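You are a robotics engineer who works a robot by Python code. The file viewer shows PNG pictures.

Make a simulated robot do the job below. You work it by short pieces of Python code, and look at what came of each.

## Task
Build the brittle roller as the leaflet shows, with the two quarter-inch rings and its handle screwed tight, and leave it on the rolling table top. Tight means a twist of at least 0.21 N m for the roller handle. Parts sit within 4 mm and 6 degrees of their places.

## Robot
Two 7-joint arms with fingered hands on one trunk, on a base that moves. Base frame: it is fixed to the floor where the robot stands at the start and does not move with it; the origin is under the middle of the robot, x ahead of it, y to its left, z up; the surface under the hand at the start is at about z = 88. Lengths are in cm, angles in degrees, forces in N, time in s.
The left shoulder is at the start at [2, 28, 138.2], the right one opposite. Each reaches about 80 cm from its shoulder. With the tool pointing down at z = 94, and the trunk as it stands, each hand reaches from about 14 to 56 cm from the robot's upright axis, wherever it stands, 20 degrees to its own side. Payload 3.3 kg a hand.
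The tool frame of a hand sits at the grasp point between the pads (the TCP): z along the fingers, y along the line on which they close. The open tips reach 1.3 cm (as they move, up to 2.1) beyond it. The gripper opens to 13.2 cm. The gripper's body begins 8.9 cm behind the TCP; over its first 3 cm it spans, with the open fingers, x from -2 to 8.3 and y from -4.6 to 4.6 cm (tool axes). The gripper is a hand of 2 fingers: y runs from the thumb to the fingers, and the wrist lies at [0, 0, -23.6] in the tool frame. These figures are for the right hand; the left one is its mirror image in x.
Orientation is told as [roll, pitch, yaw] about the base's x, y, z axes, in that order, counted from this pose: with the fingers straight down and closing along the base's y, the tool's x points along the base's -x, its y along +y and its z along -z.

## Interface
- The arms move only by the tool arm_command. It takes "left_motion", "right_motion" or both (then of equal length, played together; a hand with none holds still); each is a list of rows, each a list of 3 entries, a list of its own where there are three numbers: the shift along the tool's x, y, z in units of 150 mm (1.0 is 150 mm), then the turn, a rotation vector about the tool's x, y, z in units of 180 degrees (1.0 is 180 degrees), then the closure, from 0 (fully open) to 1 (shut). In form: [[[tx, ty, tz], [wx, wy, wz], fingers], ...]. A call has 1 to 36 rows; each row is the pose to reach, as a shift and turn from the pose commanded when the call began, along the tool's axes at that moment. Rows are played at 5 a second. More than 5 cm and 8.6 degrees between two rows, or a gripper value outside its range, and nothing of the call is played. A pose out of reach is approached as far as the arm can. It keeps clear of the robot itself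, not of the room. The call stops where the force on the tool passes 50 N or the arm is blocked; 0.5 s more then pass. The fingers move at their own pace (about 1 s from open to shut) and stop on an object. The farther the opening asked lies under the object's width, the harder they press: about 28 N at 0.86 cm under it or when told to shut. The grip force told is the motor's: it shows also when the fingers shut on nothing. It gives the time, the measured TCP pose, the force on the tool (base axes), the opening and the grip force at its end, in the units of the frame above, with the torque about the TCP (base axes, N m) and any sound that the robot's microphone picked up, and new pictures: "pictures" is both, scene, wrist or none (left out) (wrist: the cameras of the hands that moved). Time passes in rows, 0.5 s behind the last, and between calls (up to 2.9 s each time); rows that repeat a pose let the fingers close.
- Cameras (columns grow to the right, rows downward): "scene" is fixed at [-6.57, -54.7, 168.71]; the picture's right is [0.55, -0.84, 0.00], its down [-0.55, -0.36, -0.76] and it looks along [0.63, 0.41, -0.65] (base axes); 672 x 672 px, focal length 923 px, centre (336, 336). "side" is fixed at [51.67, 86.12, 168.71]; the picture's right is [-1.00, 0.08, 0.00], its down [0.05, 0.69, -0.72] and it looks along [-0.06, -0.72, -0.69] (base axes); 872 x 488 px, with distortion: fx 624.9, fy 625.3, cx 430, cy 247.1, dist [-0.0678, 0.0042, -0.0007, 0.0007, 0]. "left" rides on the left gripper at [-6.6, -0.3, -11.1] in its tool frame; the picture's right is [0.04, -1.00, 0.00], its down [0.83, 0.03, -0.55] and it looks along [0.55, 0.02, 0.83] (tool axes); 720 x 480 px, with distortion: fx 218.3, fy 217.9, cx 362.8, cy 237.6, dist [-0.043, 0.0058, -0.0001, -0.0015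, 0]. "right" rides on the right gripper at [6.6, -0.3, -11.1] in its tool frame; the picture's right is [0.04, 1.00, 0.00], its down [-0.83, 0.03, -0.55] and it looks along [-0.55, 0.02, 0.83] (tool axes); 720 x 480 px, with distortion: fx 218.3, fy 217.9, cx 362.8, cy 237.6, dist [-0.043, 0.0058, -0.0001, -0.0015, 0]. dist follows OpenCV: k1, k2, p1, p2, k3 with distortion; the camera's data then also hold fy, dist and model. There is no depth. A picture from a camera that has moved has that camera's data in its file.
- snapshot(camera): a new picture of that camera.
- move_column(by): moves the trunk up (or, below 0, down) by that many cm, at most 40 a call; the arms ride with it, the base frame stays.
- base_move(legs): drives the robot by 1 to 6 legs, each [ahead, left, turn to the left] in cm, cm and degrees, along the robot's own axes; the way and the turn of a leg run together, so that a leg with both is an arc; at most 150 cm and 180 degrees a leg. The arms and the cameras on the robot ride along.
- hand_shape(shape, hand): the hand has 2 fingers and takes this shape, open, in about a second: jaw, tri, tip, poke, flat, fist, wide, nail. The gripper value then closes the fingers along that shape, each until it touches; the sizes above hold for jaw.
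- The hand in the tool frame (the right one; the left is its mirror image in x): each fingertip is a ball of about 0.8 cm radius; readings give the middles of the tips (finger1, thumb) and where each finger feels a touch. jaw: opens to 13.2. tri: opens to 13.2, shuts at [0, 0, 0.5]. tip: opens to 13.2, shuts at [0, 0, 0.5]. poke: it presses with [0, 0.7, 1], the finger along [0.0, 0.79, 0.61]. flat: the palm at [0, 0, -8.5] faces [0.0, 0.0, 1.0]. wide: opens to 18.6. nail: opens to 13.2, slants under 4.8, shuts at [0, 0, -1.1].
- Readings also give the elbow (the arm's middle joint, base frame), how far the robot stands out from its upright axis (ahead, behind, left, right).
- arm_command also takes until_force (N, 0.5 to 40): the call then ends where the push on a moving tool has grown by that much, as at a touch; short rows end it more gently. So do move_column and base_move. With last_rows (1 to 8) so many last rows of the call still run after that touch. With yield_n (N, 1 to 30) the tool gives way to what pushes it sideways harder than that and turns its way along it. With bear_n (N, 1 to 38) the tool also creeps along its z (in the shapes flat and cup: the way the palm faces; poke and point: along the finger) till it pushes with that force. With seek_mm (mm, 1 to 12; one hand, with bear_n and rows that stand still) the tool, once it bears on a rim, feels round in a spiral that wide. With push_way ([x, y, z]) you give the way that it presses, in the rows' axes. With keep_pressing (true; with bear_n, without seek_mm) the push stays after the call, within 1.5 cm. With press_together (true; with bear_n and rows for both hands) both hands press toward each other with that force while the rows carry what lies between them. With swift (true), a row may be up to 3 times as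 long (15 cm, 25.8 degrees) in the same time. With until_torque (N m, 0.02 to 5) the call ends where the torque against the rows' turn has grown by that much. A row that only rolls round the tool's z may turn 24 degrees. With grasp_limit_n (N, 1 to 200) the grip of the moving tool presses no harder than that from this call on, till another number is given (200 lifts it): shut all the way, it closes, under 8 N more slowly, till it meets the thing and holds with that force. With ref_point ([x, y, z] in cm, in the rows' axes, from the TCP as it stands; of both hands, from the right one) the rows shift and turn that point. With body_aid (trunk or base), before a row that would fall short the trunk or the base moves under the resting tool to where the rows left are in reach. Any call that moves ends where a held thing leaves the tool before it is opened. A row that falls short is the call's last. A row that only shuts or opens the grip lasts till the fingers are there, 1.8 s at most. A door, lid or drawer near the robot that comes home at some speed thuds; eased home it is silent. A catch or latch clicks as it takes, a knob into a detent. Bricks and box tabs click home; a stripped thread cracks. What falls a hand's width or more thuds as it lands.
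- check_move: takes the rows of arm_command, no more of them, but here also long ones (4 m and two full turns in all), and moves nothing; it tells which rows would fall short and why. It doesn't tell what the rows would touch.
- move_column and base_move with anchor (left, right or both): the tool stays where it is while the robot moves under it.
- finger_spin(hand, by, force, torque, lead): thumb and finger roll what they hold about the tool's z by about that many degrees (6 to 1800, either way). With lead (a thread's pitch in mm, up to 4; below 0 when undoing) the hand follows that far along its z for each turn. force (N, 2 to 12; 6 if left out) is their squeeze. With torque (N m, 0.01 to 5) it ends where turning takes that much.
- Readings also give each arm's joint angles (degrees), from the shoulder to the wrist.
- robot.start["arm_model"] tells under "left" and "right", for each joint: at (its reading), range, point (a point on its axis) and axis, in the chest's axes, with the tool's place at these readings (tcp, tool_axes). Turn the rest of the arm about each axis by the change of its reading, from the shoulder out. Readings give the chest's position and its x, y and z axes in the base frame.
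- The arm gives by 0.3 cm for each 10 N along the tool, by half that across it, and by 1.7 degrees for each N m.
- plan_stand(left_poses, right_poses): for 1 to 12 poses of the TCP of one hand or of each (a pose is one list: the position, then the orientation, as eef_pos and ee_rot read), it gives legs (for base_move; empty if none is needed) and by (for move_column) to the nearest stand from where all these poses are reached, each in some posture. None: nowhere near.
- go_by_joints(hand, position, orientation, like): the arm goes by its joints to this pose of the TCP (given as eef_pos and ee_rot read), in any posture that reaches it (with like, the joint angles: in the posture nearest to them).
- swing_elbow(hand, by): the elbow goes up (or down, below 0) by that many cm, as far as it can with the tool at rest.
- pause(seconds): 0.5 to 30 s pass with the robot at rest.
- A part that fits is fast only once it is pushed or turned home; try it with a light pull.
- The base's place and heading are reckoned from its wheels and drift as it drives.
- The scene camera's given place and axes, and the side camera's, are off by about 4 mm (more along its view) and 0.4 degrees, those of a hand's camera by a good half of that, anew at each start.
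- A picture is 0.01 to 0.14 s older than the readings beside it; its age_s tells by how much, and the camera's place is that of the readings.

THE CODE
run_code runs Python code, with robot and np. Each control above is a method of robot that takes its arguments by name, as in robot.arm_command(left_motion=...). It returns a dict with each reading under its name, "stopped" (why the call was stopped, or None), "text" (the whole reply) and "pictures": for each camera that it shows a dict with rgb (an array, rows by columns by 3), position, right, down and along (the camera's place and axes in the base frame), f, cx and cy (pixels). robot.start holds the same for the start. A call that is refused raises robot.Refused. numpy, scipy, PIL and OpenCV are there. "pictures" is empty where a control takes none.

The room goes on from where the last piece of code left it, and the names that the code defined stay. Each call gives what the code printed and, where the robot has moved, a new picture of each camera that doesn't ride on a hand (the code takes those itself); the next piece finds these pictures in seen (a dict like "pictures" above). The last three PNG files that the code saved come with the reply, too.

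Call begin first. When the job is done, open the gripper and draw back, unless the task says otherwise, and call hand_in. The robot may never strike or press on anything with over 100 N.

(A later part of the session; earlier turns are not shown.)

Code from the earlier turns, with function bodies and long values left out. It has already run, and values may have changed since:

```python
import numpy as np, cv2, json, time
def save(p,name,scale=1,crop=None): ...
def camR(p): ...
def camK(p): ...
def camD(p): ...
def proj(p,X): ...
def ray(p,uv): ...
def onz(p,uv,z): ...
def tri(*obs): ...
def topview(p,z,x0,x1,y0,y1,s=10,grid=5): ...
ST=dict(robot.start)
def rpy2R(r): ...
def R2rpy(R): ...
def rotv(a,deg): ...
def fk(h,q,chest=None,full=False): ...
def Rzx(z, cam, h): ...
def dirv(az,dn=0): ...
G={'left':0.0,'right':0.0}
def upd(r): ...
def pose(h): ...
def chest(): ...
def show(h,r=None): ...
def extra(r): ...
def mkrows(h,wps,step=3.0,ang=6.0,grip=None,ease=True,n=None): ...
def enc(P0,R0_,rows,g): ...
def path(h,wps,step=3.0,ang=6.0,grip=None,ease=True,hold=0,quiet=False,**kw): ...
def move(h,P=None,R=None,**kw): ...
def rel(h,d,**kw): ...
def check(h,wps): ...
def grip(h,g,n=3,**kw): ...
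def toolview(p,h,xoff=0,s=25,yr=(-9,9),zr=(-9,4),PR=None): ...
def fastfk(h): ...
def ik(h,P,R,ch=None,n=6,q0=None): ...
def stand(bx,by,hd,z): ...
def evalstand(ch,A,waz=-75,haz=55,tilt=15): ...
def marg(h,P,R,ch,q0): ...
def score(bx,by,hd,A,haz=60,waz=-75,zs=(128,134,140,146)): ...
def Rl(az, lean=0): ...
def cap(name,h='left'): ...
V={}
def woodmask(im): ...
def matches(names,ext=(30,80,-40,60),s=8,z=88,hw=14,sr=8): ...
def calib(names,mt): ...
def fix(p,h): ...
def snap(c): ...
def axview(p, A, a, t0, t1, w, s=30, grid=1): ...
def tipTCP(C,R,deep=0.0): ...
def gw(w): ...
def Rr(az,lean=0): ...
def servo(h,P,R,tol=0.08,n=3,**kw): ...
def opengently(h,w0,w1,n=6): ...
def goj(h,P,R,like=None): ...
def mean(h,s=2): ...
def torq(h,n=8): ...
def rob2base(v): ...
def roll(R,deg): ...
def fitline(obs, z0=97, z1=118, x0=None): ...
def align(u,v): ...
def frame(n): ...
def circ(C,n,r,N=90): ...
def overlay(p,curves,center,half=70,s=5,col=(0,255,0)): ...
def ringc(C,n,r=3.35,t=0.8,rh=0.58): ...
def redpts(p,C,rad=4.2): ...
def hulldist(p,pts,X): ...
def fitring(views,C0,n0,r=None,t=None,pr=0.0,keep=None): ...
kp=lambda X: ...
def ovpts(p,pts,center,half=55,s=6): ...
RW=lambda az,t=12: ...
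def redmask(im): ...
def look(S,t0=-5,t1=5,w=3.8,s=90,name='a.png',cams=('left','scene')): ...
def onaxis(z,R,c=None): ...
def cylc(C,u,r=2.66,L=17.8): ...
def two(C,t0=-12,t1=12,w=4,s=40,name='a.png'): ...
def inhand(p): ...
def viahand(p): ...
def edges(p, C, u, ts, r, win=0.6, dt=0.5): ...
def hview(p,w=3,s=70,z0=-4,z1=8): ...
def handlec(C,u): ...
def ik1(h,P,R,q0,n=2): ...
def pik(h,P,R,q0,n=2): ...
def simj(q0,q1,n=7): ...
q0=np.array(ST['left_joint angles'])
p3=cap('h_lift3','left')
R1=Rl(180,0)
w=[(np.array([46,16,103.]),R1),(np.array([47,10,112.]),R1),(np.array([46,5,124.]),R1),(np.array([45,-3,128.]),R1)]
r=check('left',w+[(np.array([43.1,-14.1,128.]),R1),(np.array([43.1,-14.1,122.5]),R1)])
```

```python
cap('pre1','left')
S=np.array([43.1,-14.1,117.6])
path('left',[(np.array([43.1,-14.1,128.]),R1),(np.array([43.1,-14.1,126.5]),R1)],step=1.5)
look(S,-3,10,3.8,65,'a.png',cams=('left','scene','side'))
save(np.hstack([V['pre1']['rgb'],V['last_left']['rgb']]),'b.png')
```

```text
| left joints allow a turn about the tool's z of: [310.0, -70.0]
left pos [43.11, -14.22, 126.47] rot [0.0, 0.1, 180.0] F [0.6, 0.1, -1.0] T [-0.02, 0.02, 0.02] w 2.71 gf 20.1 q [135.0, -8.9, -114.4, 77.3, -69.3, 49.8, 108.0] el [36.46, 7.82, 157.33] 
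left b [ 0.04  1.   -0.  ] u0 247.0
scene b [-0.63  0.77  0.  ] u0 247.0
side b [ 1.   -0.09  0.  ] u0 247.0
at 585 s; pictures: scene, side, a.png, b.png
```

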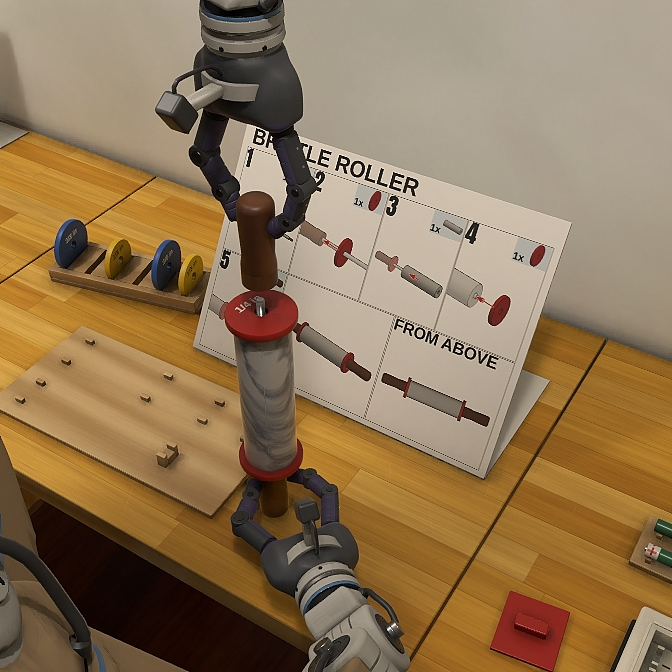

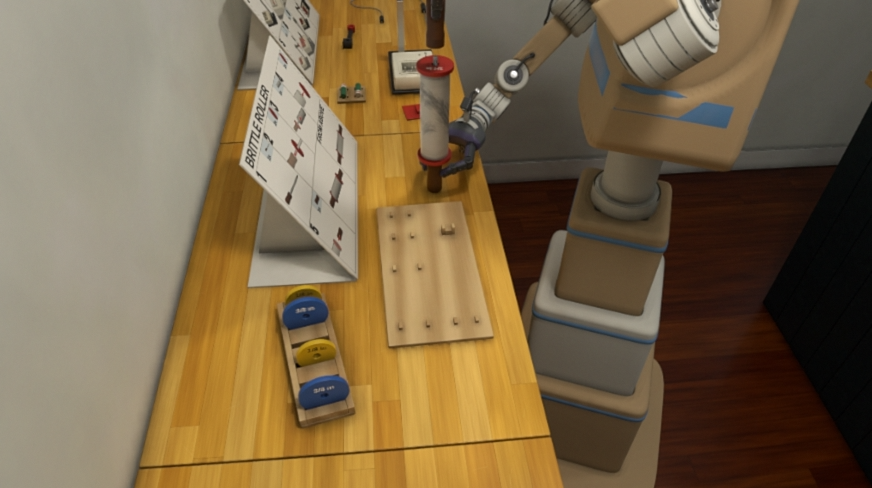

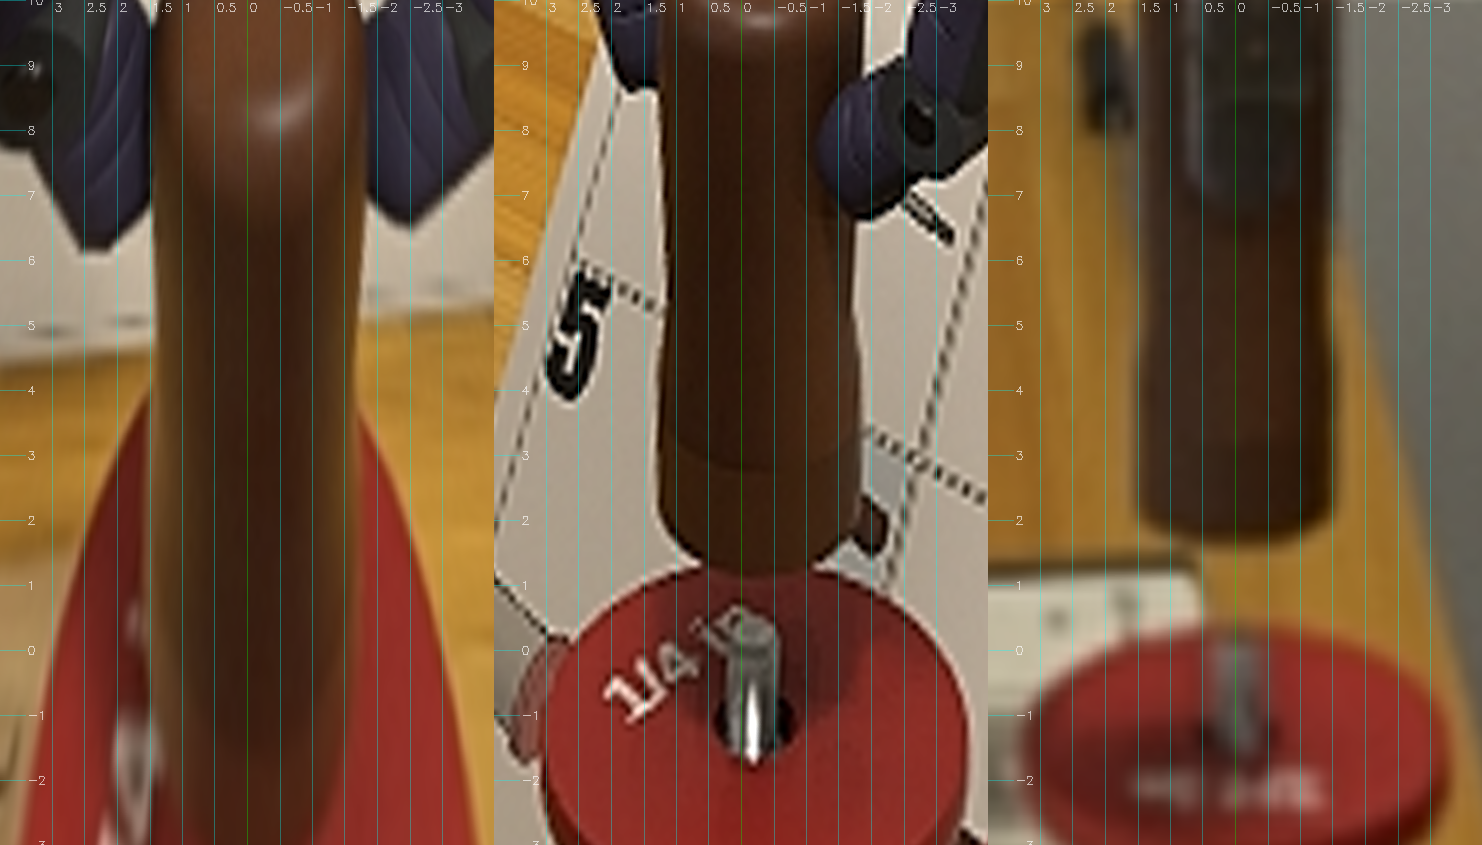

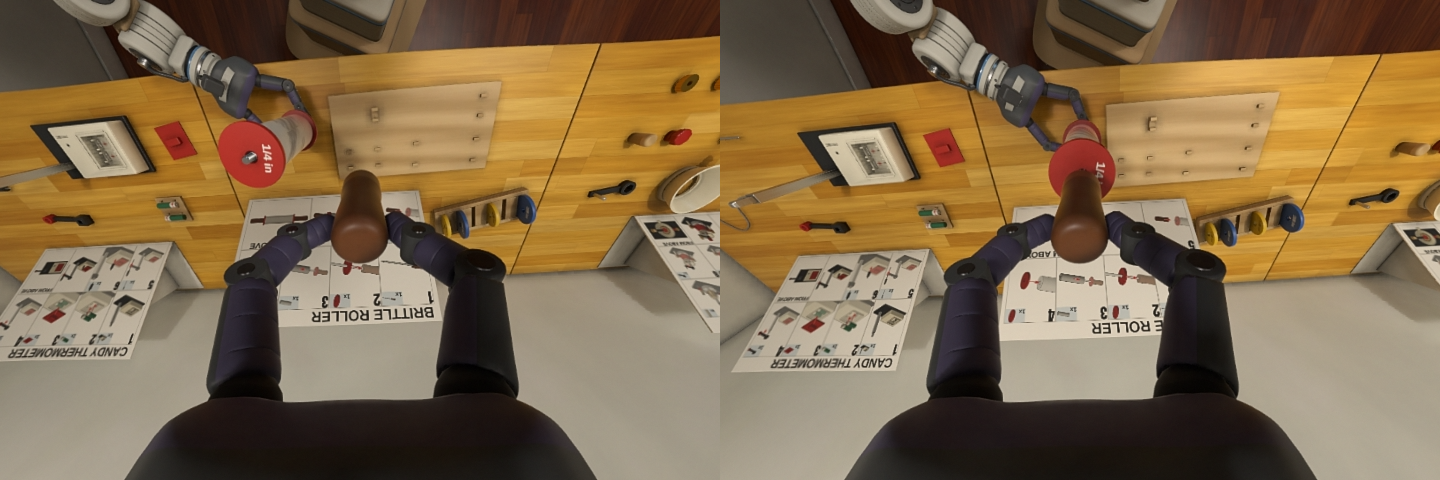

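```python
R2=Rl(232,0)
path('left',[(np.array([43.1,-14.1,125.6]),R2)],step=0.5,ang=7)
servo('left',np.array([43.1,-14.1,125.6]),R2)
look(S,-3,5,3.8,65,'a.png',cams=('left','scene','side')); show('right')
```

```text
| left joints allow a turn about the tool's z of: [360.0, -10.0]
left pos [43.03, -14.0, 125.53] rot [-0.1, 0.2, -128.2] F [-0.1, 0.3, -0.9] T [0.02, 0.04, -0.01] w 2.71 gf 20.3 q [132.3, -8.1, -111.2, 77.2, -73.5, 46.6, 158.4] el [37.52, 7.44, 156.07] 
left pos [43.21, -13.9, 125.72] rot [0.2, -0.1, -128.2] F [0.5, 0.5, -0.8] T [0.03, -0.01, 0.01] w 2.71 gf 20.3 q [132.3, -7.2, -110.5, 78.1, -73.4, 45.8, 158.8] el [37.49, 8.0, 156.36] 
left b [-0.73  0.68  0.  ] u0 247.0
scene b [-0.63  0.77  0.  ] u0 247.0
side b [ 1.   -0.09  0.  ] u0 247.0
right pos [42.65, -14.41, 92.96] rot [-0.9, 82.9, -125.9] F [1.0, 0.6, -1.2] T [0.03, 0.03, 0.02] w 2.76 gf 28.2 q [31.0, 18.2, -78.6, 57.9, -5.2, 37.4, 120.2] el [9.89, -41.43, 113.63]
at 589 s; pictures: scene, side, a.png
```

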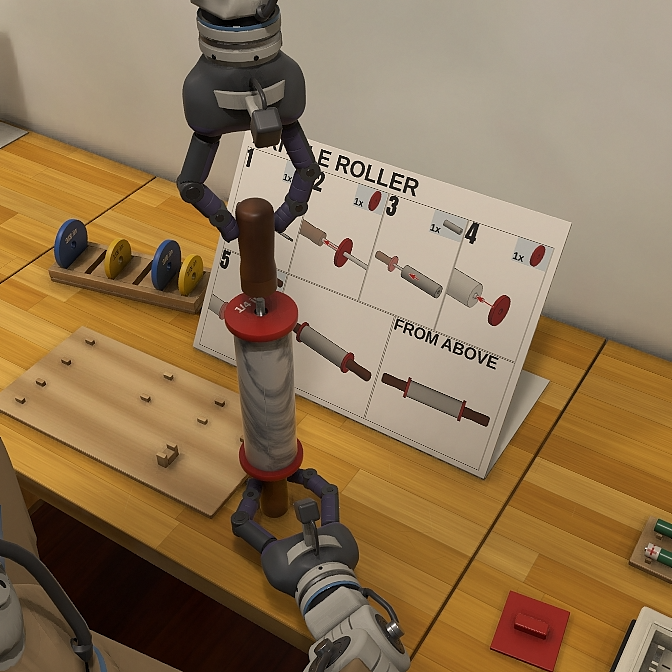

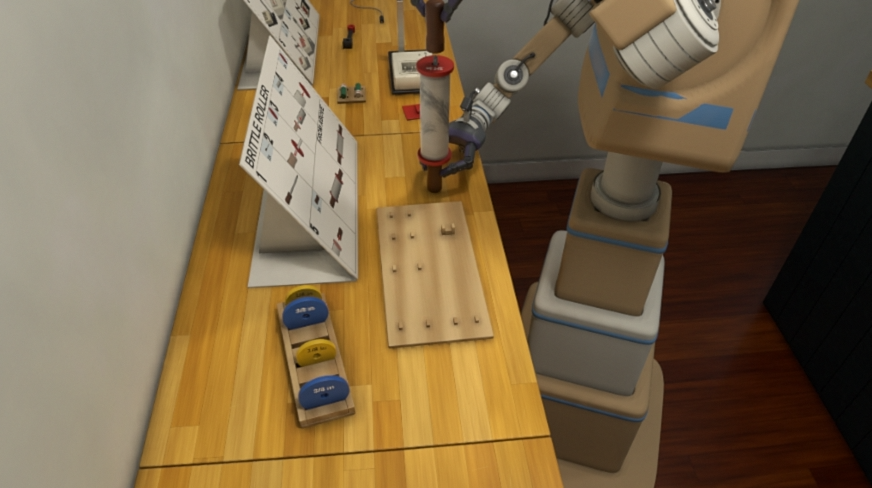

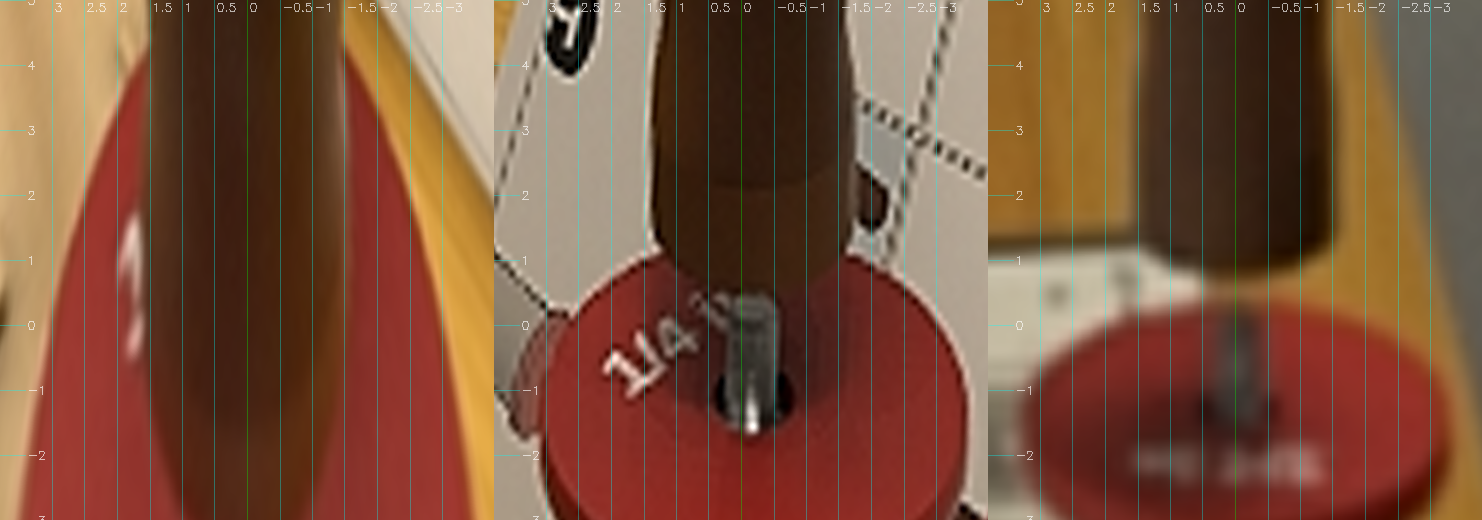

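```python
mean('left',1)
def rows_tool(h,rows,**kw):
    rr=[[[float(a)/15 for a in t],[0,0,float(w)/180],float(G[h])] for t,w in rows]
    r=upd(robot.arm_command(**{h+'_motion':rr},**kw)); extra(r); show(h,r); return r
r=rows_tool('left',[([0,0,z],0) for z in np.arange(0.1,2.01,0.1)],until_force=2.5)
mean('left',1); mean('right',1)
look(S,-3,5,3.8,65,'a.png',cams=('scene','side'))
```

```text
mean F [ 0.13 -0.21 -0.44] T [ 0.   -0.01 -0.03] w 2.71 gf 19.8
   | left joints allow a turn about the tool's z of: [360.0, -10.0]
left pos [43.15, -14.02, 123.7] rot [0.2, -0.1, -128.3] F [0.3, 0.2, -0.9] T [-0.03, 0.0, 0.02] w 2.71 gf 20.0 q [129.3, -6.5, -109.8, 80.3, -72.4, 42.1, 160.9] el [38.4, 7.85, 155.47] 
mean F [ 0.12 -0.04 -0.59] T [ 0.   -0.02 -0.03] w 2.71 gf 20.1
mean F [-0.12  0.1  -1.11] T [ 0.   -0.03 -0.01] w 2.76 gf 28.2
scene b [-0.63  0.77  0.  ] u0 247.0
side b [ 1.   -0.09  0.  ] u0 247.0
at 596 s; pictures: scene, side, a.png
```

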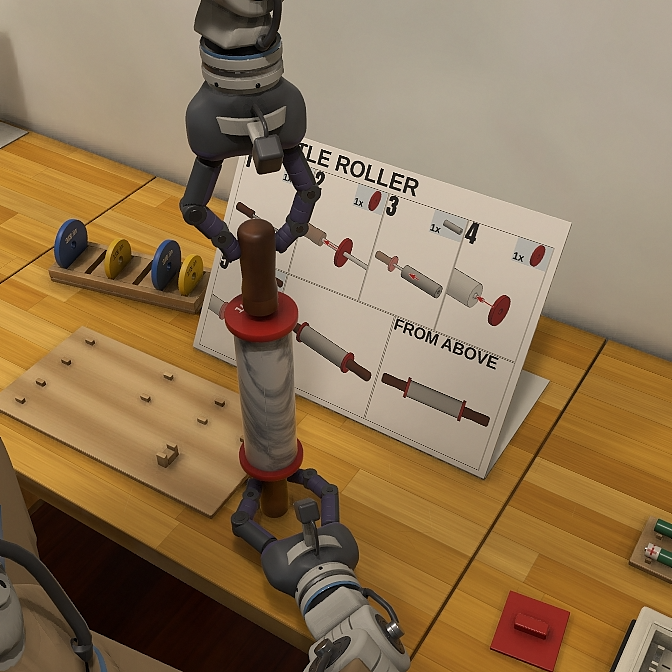

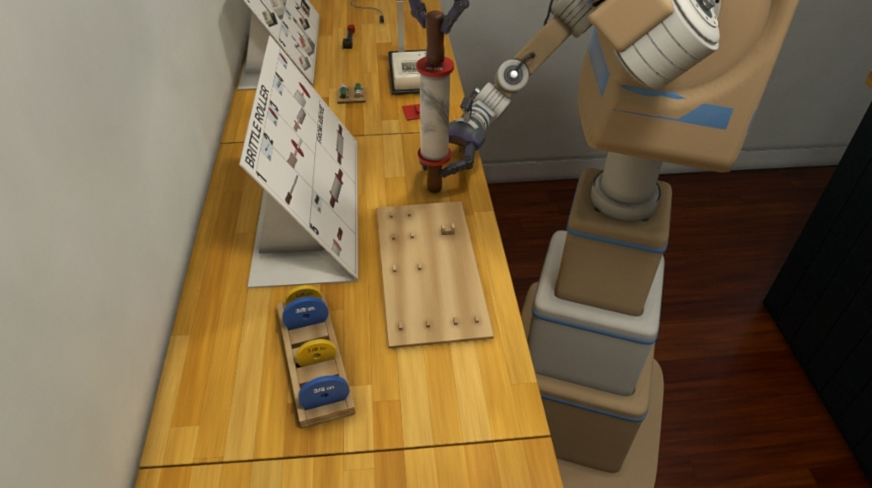

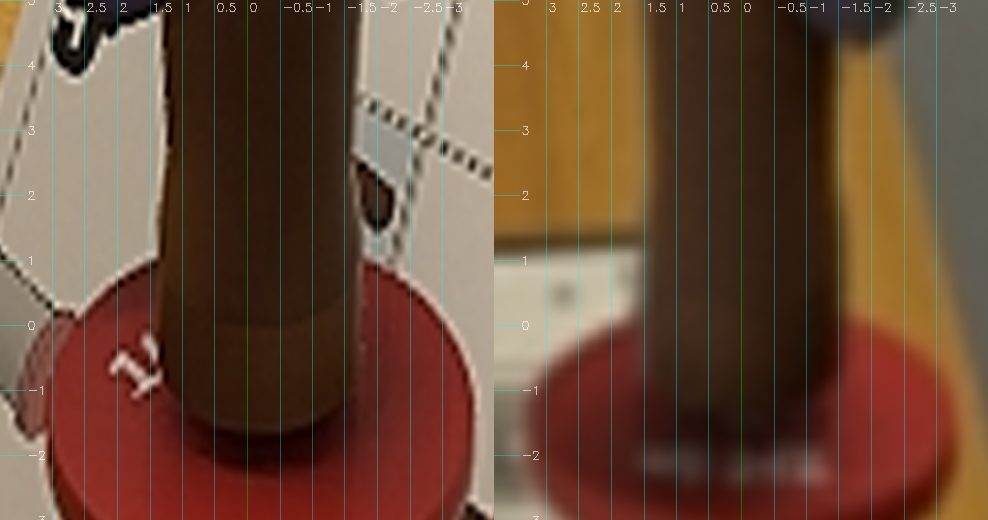

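```python
r=rows_tool('left',[([0,0,z],0) for z in np.arange(0.05,0.91,0.05)],until_force=2.5)
mean('left',1); mean('right',1)
look(S,-3,5,3.8,65,'a.png',cams=('scene','side')); print(r['text'])
```

```text
| left joints allow a turn about the tool's z of: [360.0, -10.0]
   | stopped in row 9 (left hand): the force on the tool changed by as much as was asked; the commanded pose now lies on the row's line, as far along as the tool got
left pos [43.19, -14.08, 123.48] rot [0.2, -0.1, -128.2] F [0.4, -0.1, 0.9] T [-0.01, -0.02, 0.0] w 2.72 gf 19.9 q [128.9, -6.5, -109.7, 80.5, -72.3, 41.6, 161.1] el [38.37, 7.84, 155.18] STOPPED: stopped in row 9 (left hand): the force on the tool changed by as much as was asked; the commanded pose now lies on the row's line, as far along as the tool got
mean F [0.02 0.2  0.95] T [-0.02  0.   -0.01] w 2.72 gf 19.8
mean F [ 0.14  0.12 -1.05] T [ 0.    0.02 -0.01] w 2.76 gf 28.1
scene b [-0.63  0.77  0.  ] u0 247.0
side b [ 1.   -0.09  0.  ] u0 247.0
time_s: 598.6
left_eef_pos: [43.19, -14.08, 123.48]
left_ee_rot: [0.2, -0.1, -128.2]
left_contact_force: [0.4, -0.1, 0.9]
left_ft_torque: [-0.01, -0.02, 0.0]
left_grip_width: 2.72
left_grasp_force: 19.9
left_shape: jaw
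left_fingertips: [[-0.02, 1.96, 0.49], [0.0, -2.07, 0.31]]
left_touch: [[-0.05, 1.6, 0.55], [-0.02, -1.54, 0.36]]
left_joint angles: [128.9, -6.5, -109.7, 80.5, -72.3, 41.6, 161.1]
left_elbow: [38.37, 7.84, 155.18]
right_eef_pos: [42.65, -14.42, 92.96]
right_ee_rot: [-1.2, 82.9, -126.0]
right_contact_force: [-0.3, 0.0, -1.3]
right_ft_torque: [0.03, -0.01, 0.04]
right_grip_width: 2.76
right_grasp_force: 27.8
right_shape: jaw
right_fingertips: [[0.09, 2.07, 0.43], [-0.02, -1.98, 0.41]]
right_touch: [[-0.01, 1.68, 0.39], [0.03, -1.56, 0.34]]
right_joint angles: [31.0, 18.2, -78.6, 57.9, -5.3, 37.4, 120.2]
right_elbow: [10.13, -41.22, 113.85]
left joints allow a turn about the tool's z of: [360.0, -10.0]
trunk travel left (down, up): [-65.9, 10.2]
robot x, y, heading: [7.43, -3.21, -22.3]
stands out: [43.4, 29.2, 33.7, 41.6]
chest position: [7.64, -3.45, 137.68]
chest axes: [[0.9245, -0.3811, -0.0051], [0.3811, 0.9245, 0.0008], [0.0044, -0.0027, 1.0]]
stopped in row 9 (left hand): the force on the tool changed by as much as was asked; the commanded pose now lies on the row's line, as far along as the tool got
at 601 s; pictures: scene, side, a.png
```

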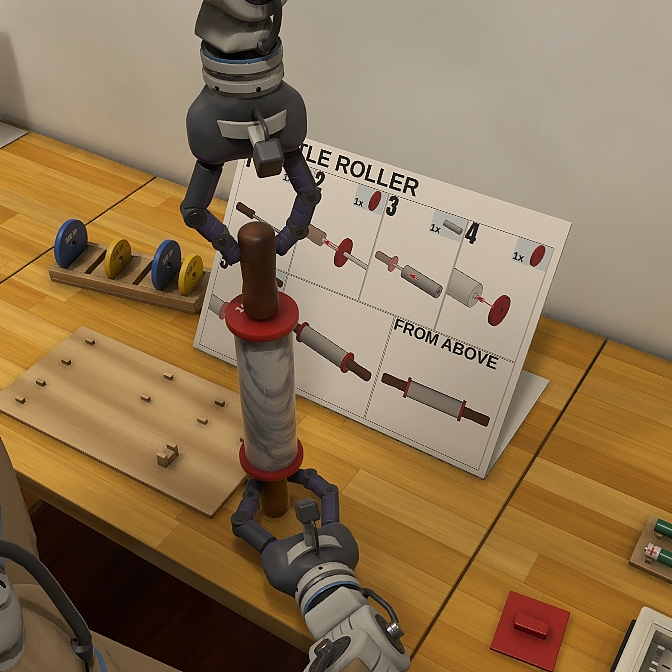

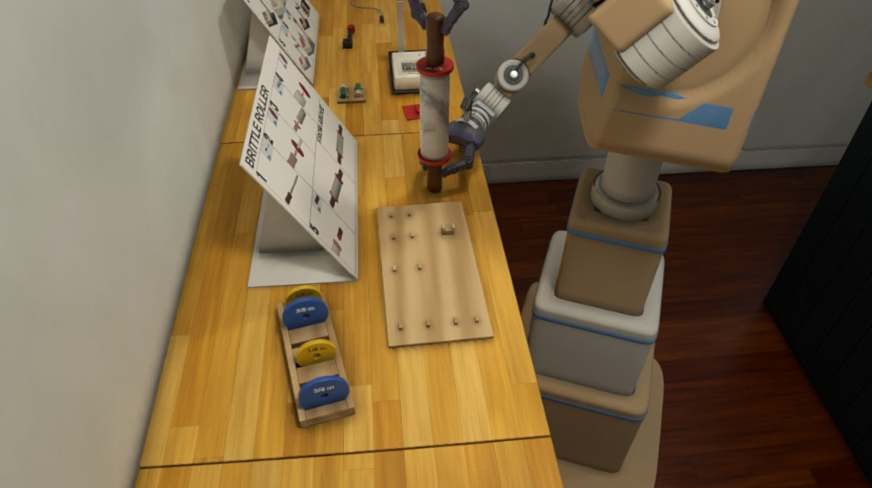

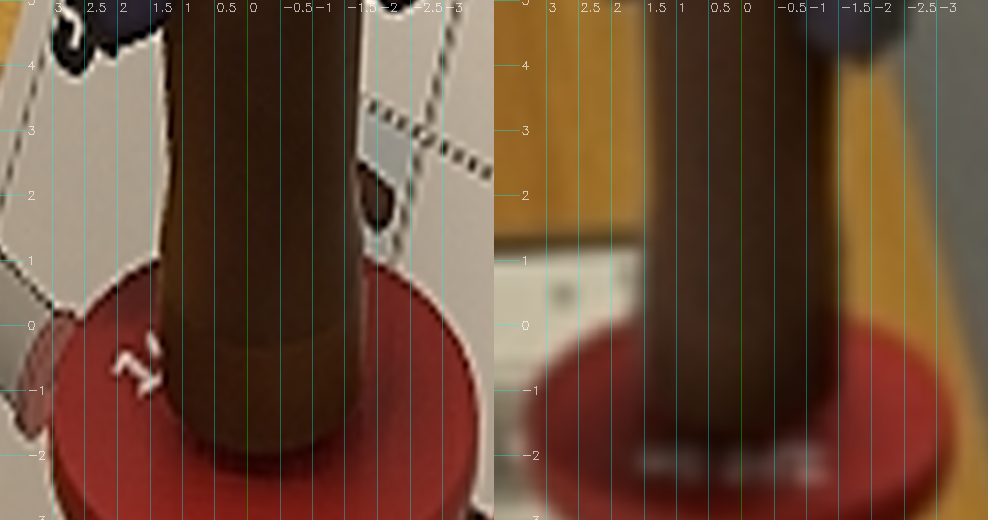

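```python
z0=pose('left')[0][2]
r=rows_tool('left',[([0,0,0],a) for a in np.arange(10,151,10)],bear_n=3,until_torque=0.15)
mean('left',1); mean('right',1); print(ST['left_fingertips'],ST['left_touch'])
look(S,-3,5,3.8,65,'a.png',cams=('scene','side'))
```

```text
| left joints allow a turn about the tool's z of: [210.0, -160.0]
left pos [43.14, -13.92, 123.26] rot [-0.2, 0.3, 81.9] F [-0.3, 0.2, 3.4] T [0.02, 0.03, 0.05] w 2.74 gf 20.6 q [141.7, -10.2, -130.2, 88.2, -38.4, 51.4, 28.9] el [34.63, 8.01, 158.87] 
mean F [-0.2  -0.2   2.91] T [0.01 0.05 0.04] w 2.74 gf 20.1
mean F [ 0.6   0.3  -1.32] T [-0.01  0.02  0.  ] w 2.76 gf 28.1
[[0.06, 2.01, 0.38], [0.0, -2.07, 0.31]] [[0.0, 1.64, 0.4], [0.0, -1.69, 0.39]]
scene b [-0.63  0.77  0.  ] u0 247.0
side b [ 1.   -0.09  0.  ] u0 247.0
at 606 s; pictures: scene, side, a.png
```

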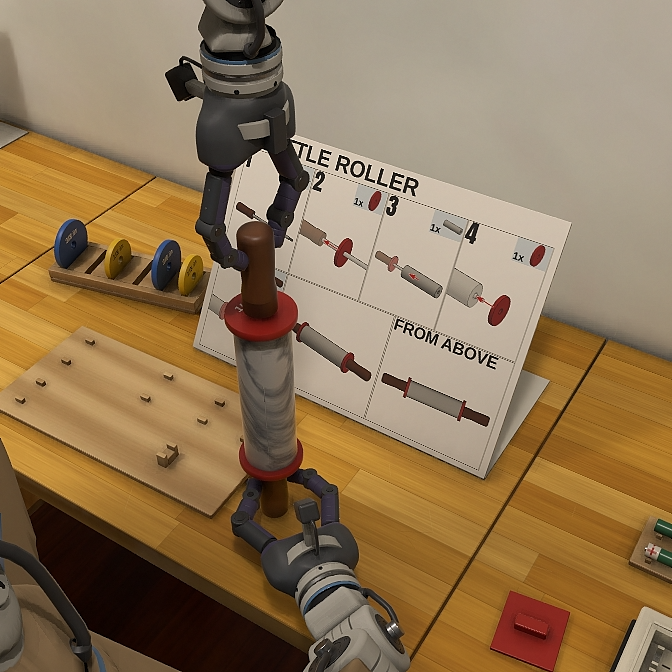

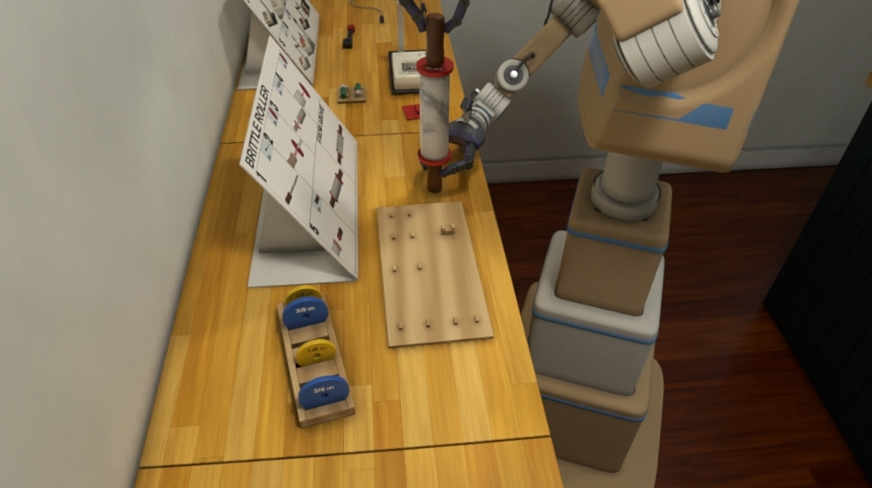

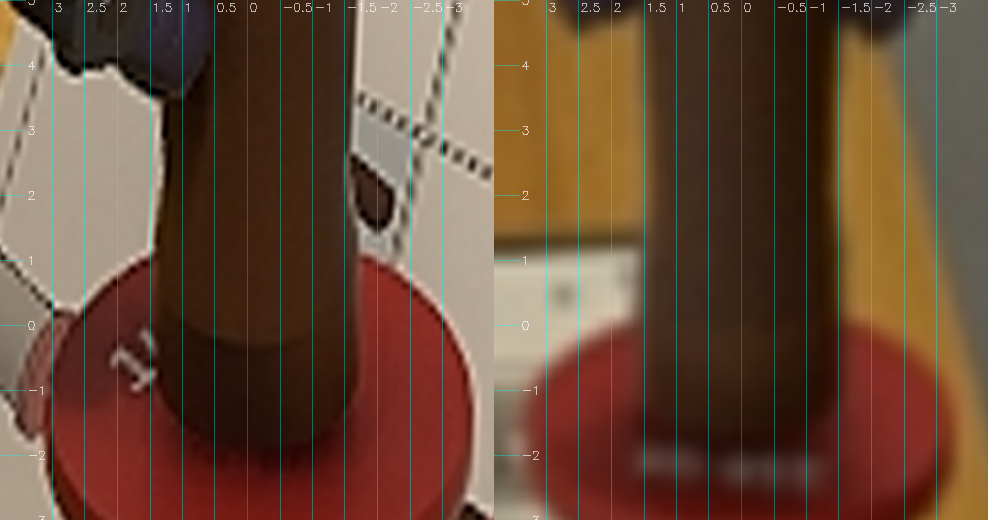

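```python
r=rows_tool('left',[([0,0,0],a) for a in np.arange(10,191,10)],bear_n=3,until_torque=0.15)
mean('left',1); mean('right',1); print(ST['left_fingertips'],ST['left_touch'])
look(S,-3,5,3.8,65,'a.png',cams=('scene','side'))
```

```text
| left joints allow a turn about the tool's z of: [20.0, -350.0]
left pos [43.16, -13.88, 123.29] rot [0.3, -0.4, -108.1] F [0.0, -0.3, 4.6] T [-0.01, 0.03, 0.02] w 2.74 gf 19.8 q [149.9, -17.2, -147.5, 91.0, -5.3, 54.0, -143.8] el [30.37, 6.71, 160.13] 
mean F [-0.51  0.11  3.69] T [0.06 0.01 0.01] w 2.74 gf 20.2
mean F [ 0.54 -0.31 -1.42] T [-0.02  0.   -0.03] w 2.76 gf 28.0
[[0.06, 2.01, 0.38], [0.0, -2.07, 0.31]] [[0.02, 1.69, 0.37], [0.03, -1.52, 0.37]]
scene b [-0.63  0.77  0.  ] u0 247.0
side b [ 1.   -0.09  0.  ] u0 247.0
at 612 s; pictures: scene, side, a.png
```

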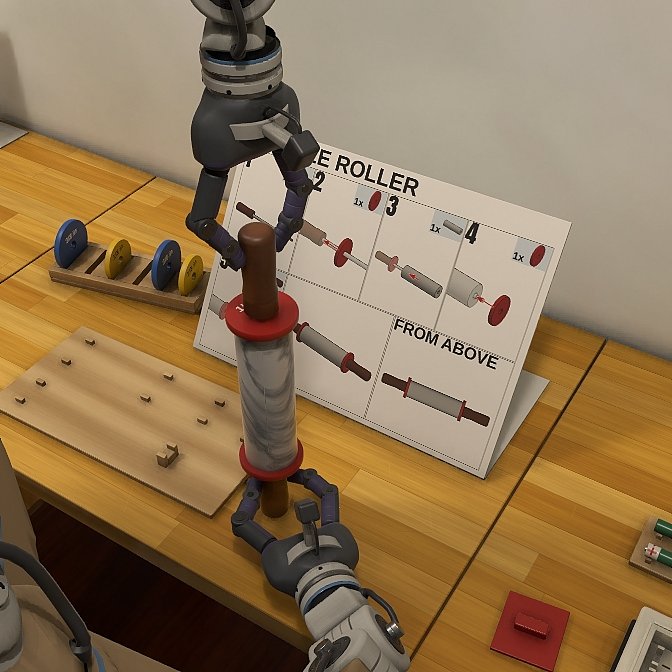

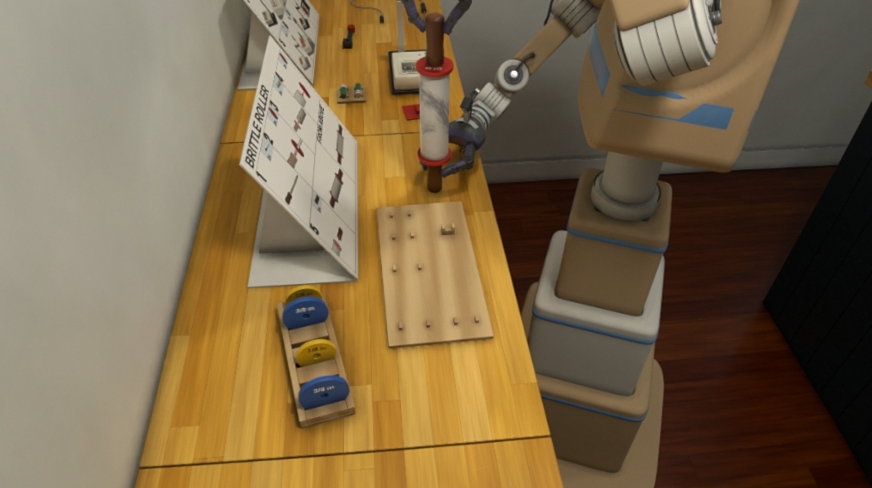

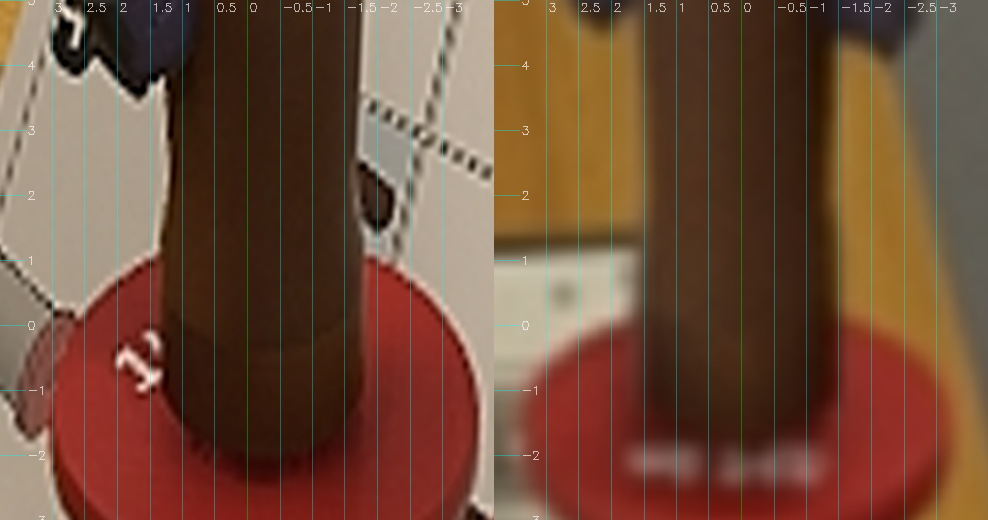

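```python
for k in range(5):
    r=rows_tool('left',[([0,0,-0.06],0)]*2)
    F,T=mean('left',1)
    if F[2]<-2.0: break
mean('right',1); print(ST['left_fingertips'],ST['left_touch'])
look(S,-3,5,3.8,65,'a.png',cams=('scene','side'))
```

```text
| left joints allow a turn about the tool's z of: [20.0, -350.0]
left pos [43.15, -13.9, 123.31] rot [0.2, -0.4, -108.0] F [-1.2, 0.1, 1.3] T [-0.02, 0.02, 0.05] w 2.74 gf 20.2 q [149.4, -16.4, -146.0, 90.8, -8.1, 54.2, -145.1] el [30.8, 6.81, 159.99] 
mean F [-0.28 -0.07  1.55] T [0.   0.03 0.  ] w 2.74 gf 20.1
   | left joints allow a turn about the tool's z of: [20.0, -350.0]
left pos [43.15, -13.89, 123.33] rot [0.2, -0.4, -107.9] F [-0.7, -0.6, -1.0] T [0.02, 0.02, -0.01] w 2.74 gf 20.3 q [148.6, -15.6, -144.0, 90.8, -11.8, 53.9, -146.8] el [31.33, 7.06, 160.11] 
mean F [-0.28 -0.1  -1.81] T [0.01 0.05 0.03] w 2.74 gf 19.2
   | left joints allow a turn about the tool's z of: [20.0, -350.0]
left pos [43.13, -13.89, 123.34] rot [0.2, -0.4, -107.9] F [0.7, 0.7, -2.1] T [-0.01, -0.02, -0.03] w 2.74 gf 19.7 q [148.7, -15.6, -144.0, 90.8, -11.7, 53.9, -146.8] el [31.15, 6.79, 160.38] 
mean F [-0.08  0.14 -1.91] T [ 0.01 -0.01  0.04] w 2.74 gf 20.1
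   | left joints allow a turn about the tool's z of: [20.0, -350.0]
left pos [43.13, -13.89, 123.34] rot [0.3, -0.4, -107.9] F [-1.0, -1.0, -2.8] T [-0.01, 0.03, 0.05] w 2.74 gf 19.8 q [148.1, -14.8, -142.5, 90.7, -14.7, 53.8, -148.3] el [31.82, 7.1, 160.08] 
mean F [-0.31 -0.17 -2.5 ] T [0.01 0.01 0.06] w 2.74 gf 20.4
mean F [-0.05  0.06 -0.99] T [-0.02  0.   -0.03] w 2.76 gf 27.5
[[0.06, 2.01, 0.38], [0.0, -2.07, 0.31]] [[-0.02, 1.63, 0.42], [0.03, -1.42, 0.42]]
scene b [-0.63  0.77  0.  ] u0 247.0
side b [ 1.   -0.09  0.  ] u0 247.0
at 620 s; pictures: scene, side, a.png
```

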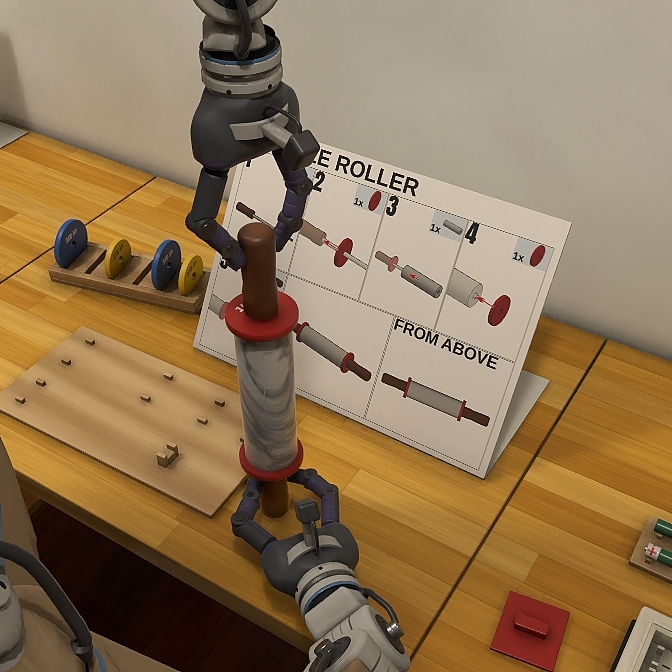

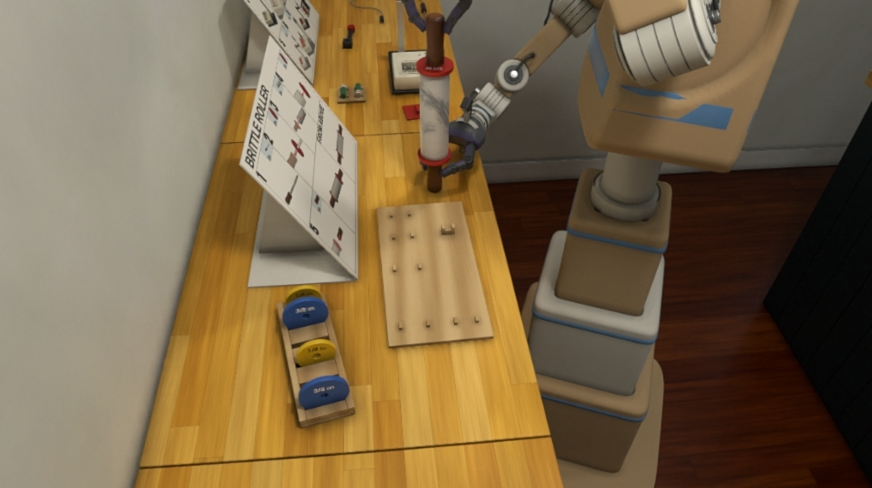

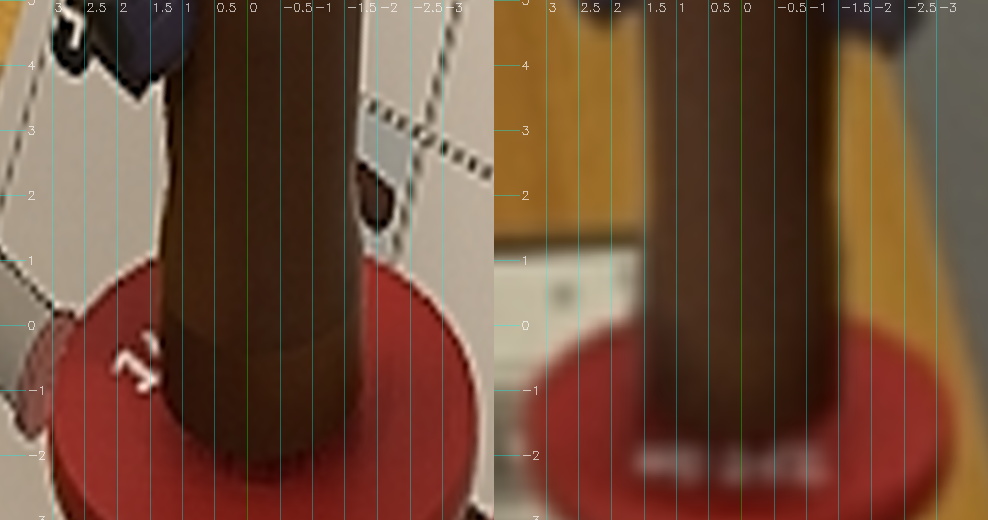

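```python
r=rows_tool('left',[([0,0,0.08],0)]*2); mean('left',1)
opengently('left',2.7,5.2,6)
r=rows_tool('left',[([0,0,0],-a) for a in np.arange(15,331,15)])
print(pose('left')); show('right')
look(S,-3,9,3.8,55,'a.png',cams=('left','scene','side'))
```

```text
| left joints allow a turn about the tool's z of: [20.0, -350.0]
left pos [43.15, -13.89, 123.34] rot [0.2, -0.4, -107.9] F [-0.8, 0.4, -1.7] T [-0.03, 0.03, -0.03] w 2.74 gf 19.9 q [147.3, -14.1, -140.8, 90.5, -18.0, 53.6, -150.0] el [32.34, 7.42, 159.94] 
mean F [-0.36 -0.03 -2.26] T [-0.01 -0.01  0.05] w 2.74 gf 19.0
   | left joints allow a turn about the tool's z of: [20.0, -350.0]
left pos [43.06, -13.94, 123.27] rot [0.3, -0.4, -107.8] F [-0.2, 0.1, 0.5] T [0.02, -0.02, 0.01] w 5.17 gf 0.1 q [147.3, -14.1, -140.8, 90.5, -17.9, 53.5, -150.0] el [32.34, 7.42, 159.94] 
   | left joints allow a turn about the tool's z of: [350.0, -20.0]
left pos [43.09, -13.99, 123.25] rot [0.5, 0.1, -138.0] F [0.0, -0.6, 0.0] T [0.0, 0.03, 0.02] w 5.17 gf 0.1 q [128.6, -6.4, -109.5, 81.0, -72.2, 40.8, 151.8] el [38.46, 7.53, 154.92] 
(array([ 43.09, -13.99, 123.25]), array([[ 0.74,  0.67,  0.01],
       [ 0.67, -0.74, -0.01],
       [ 0.  ,  0.01, -1.  ]]))
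right pos [42.65, -14.43, 92.96] rot [-0.7, 82.9, -125.9] F [-0.6, -0.7, -0.2] T [-0.01, -0.01, -0.03] w 2.76 gf 27.9 q [30.9, 18.0, -78.7, 57.5, -5.2, 37.6, 120.2] el [9.69, -41.53, 113.55] 
left b [-0.6  0.8  0. ] u0 209.0
scene b [-0.63  0.77  0.  ] u0 209.0
side b [ 1.   -0.09  0.  ] u0 209.0
at 628 s; pictures: scene, side, a.png
```

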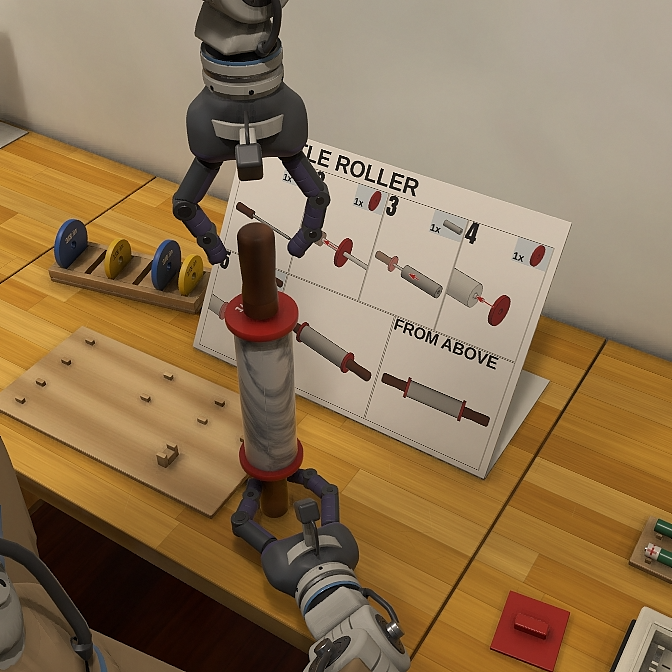

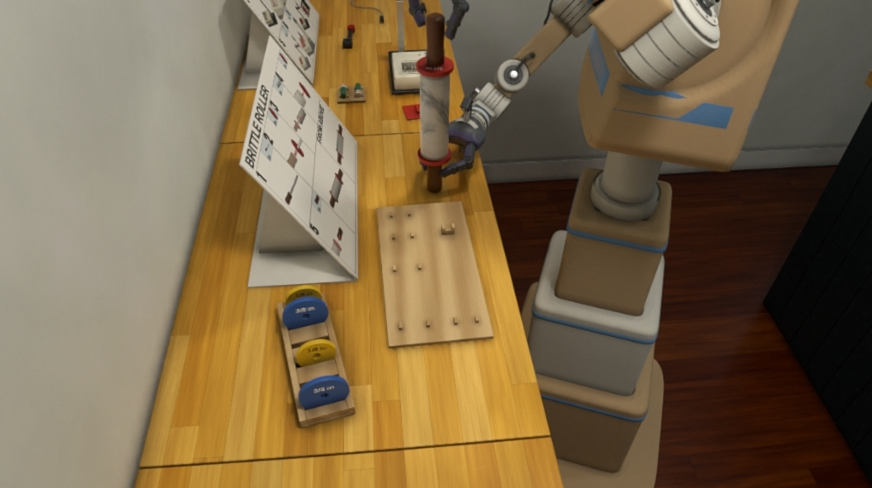

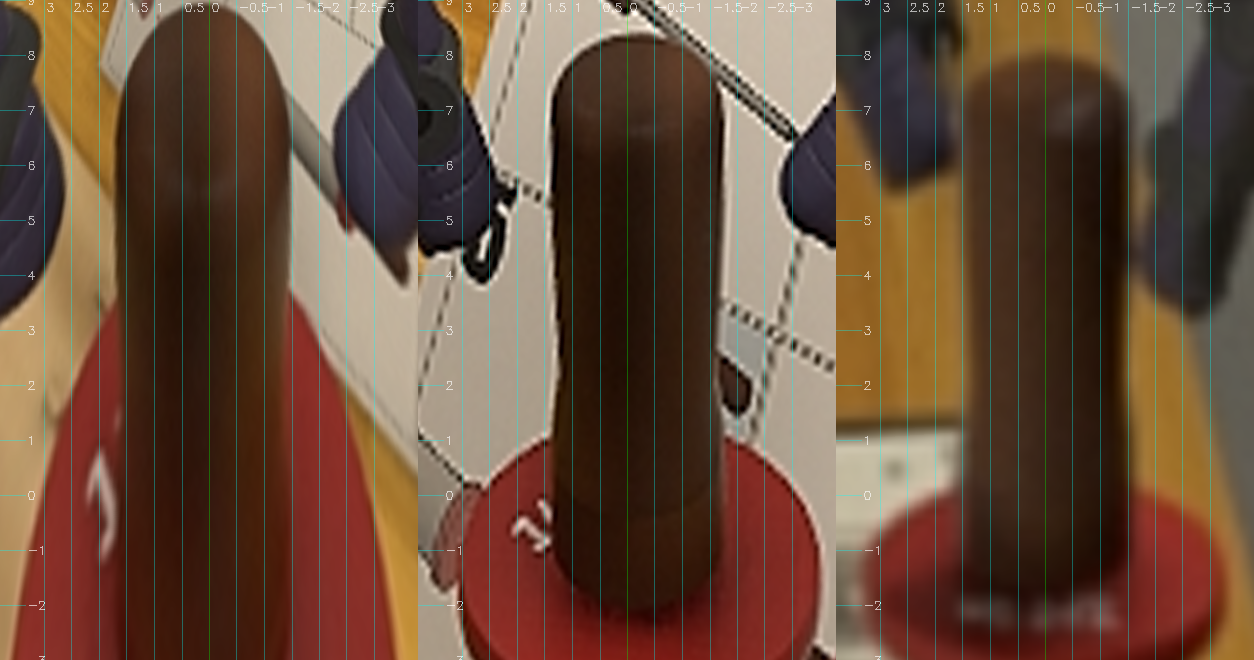

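```python
grip('left',gw(3.6),2); grip('left',1.0,3,grasp_limit_n=24)
mean('left',1)
tot=340
y0=pose('left')[1]
r=rows_tool('left',[([0,0,0],a) for a in np.arange(10,331,10)],bear_n=2,until_torque=0.14)
mean('left',1); mean('right',1); print(ST['left_fingertips'],ST['left_touch'])
look(S,-3,5,3.8,65,'a.png',cams=('scene','side'))
```

```text
| left joints allow a turn about the tool's z of: [350.0, -20.0]
left pos [43.1, -13.99, 123.24] rot [0.5, 0.0, -138.1] F [0.3, 0.3, 0.4] T [-0.03, -0.02, 0.0] w 3.71 gf 0.1 q [128.6, -6.3, -109.5, 81.0, -72.2, 40.8, 151.6] el [38.65, 8.41, 155.21] 
   tips [[-0.03, 2.59, 0.51], [-0.01, -2.72, 0.44]]
   | left joints allow a turn about the tool's z of: [350.0, -20.0]
left pos [43.13, -14.12, 123.13] rot [0.5, 0.0, -138.1] F [-0.1, 1.2, 0.5] T [0.02, -0.05, -0.04] w 2.78 gf 23.8 q [128.5, -6.3, -109.5, 81.1, -72.1, 40.7, 151.7] el [38.75, 7.9, 154.69] 
   tips [[0.0, 2.1, 0.44], [-0.03, -2.03, 0.33]]
mean F [-0.28 -0.03  0.24] T [-0.04 -0.04 -0.02] w 2.78 gf 23.8
   | left joints allow a turn about the tool's z of: [20.0, -350.0]
left pos [43.12, -13.94, 123.01] rot [0.3, -0.1, -108.1] F [-0.4, 0.3, 3.2] T [0.0, -0.01, 0.04] w 2.81 gf 24.1 q [149.7, -17.6, -147.5, 91.1, -5.4, 53.6, -143.5] el [30.2, 6.55, 160.27] 
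mean F [-0.17  0.15  3.32] T [ 0.02 -0.01 -0.01] w 2.81 gf 23.8
mean F [ 0.6  -0.37 -1.2 ] T [ 0.01  0.01 -0.02] w 2.76 gf 28.6
[[0.0, 2.1, 0.44], [-0.03, -2.03, 0.33]] [[0.03, 1.74, 0.39], [-0.02, -1.52, 0.39]]
scene b [-0.63  0.77  0.  ] u0 247.0
side b [ 1.   -0.09  0.  ] u0 247.0
at 641 s; pictures: scene, side, a.png
```

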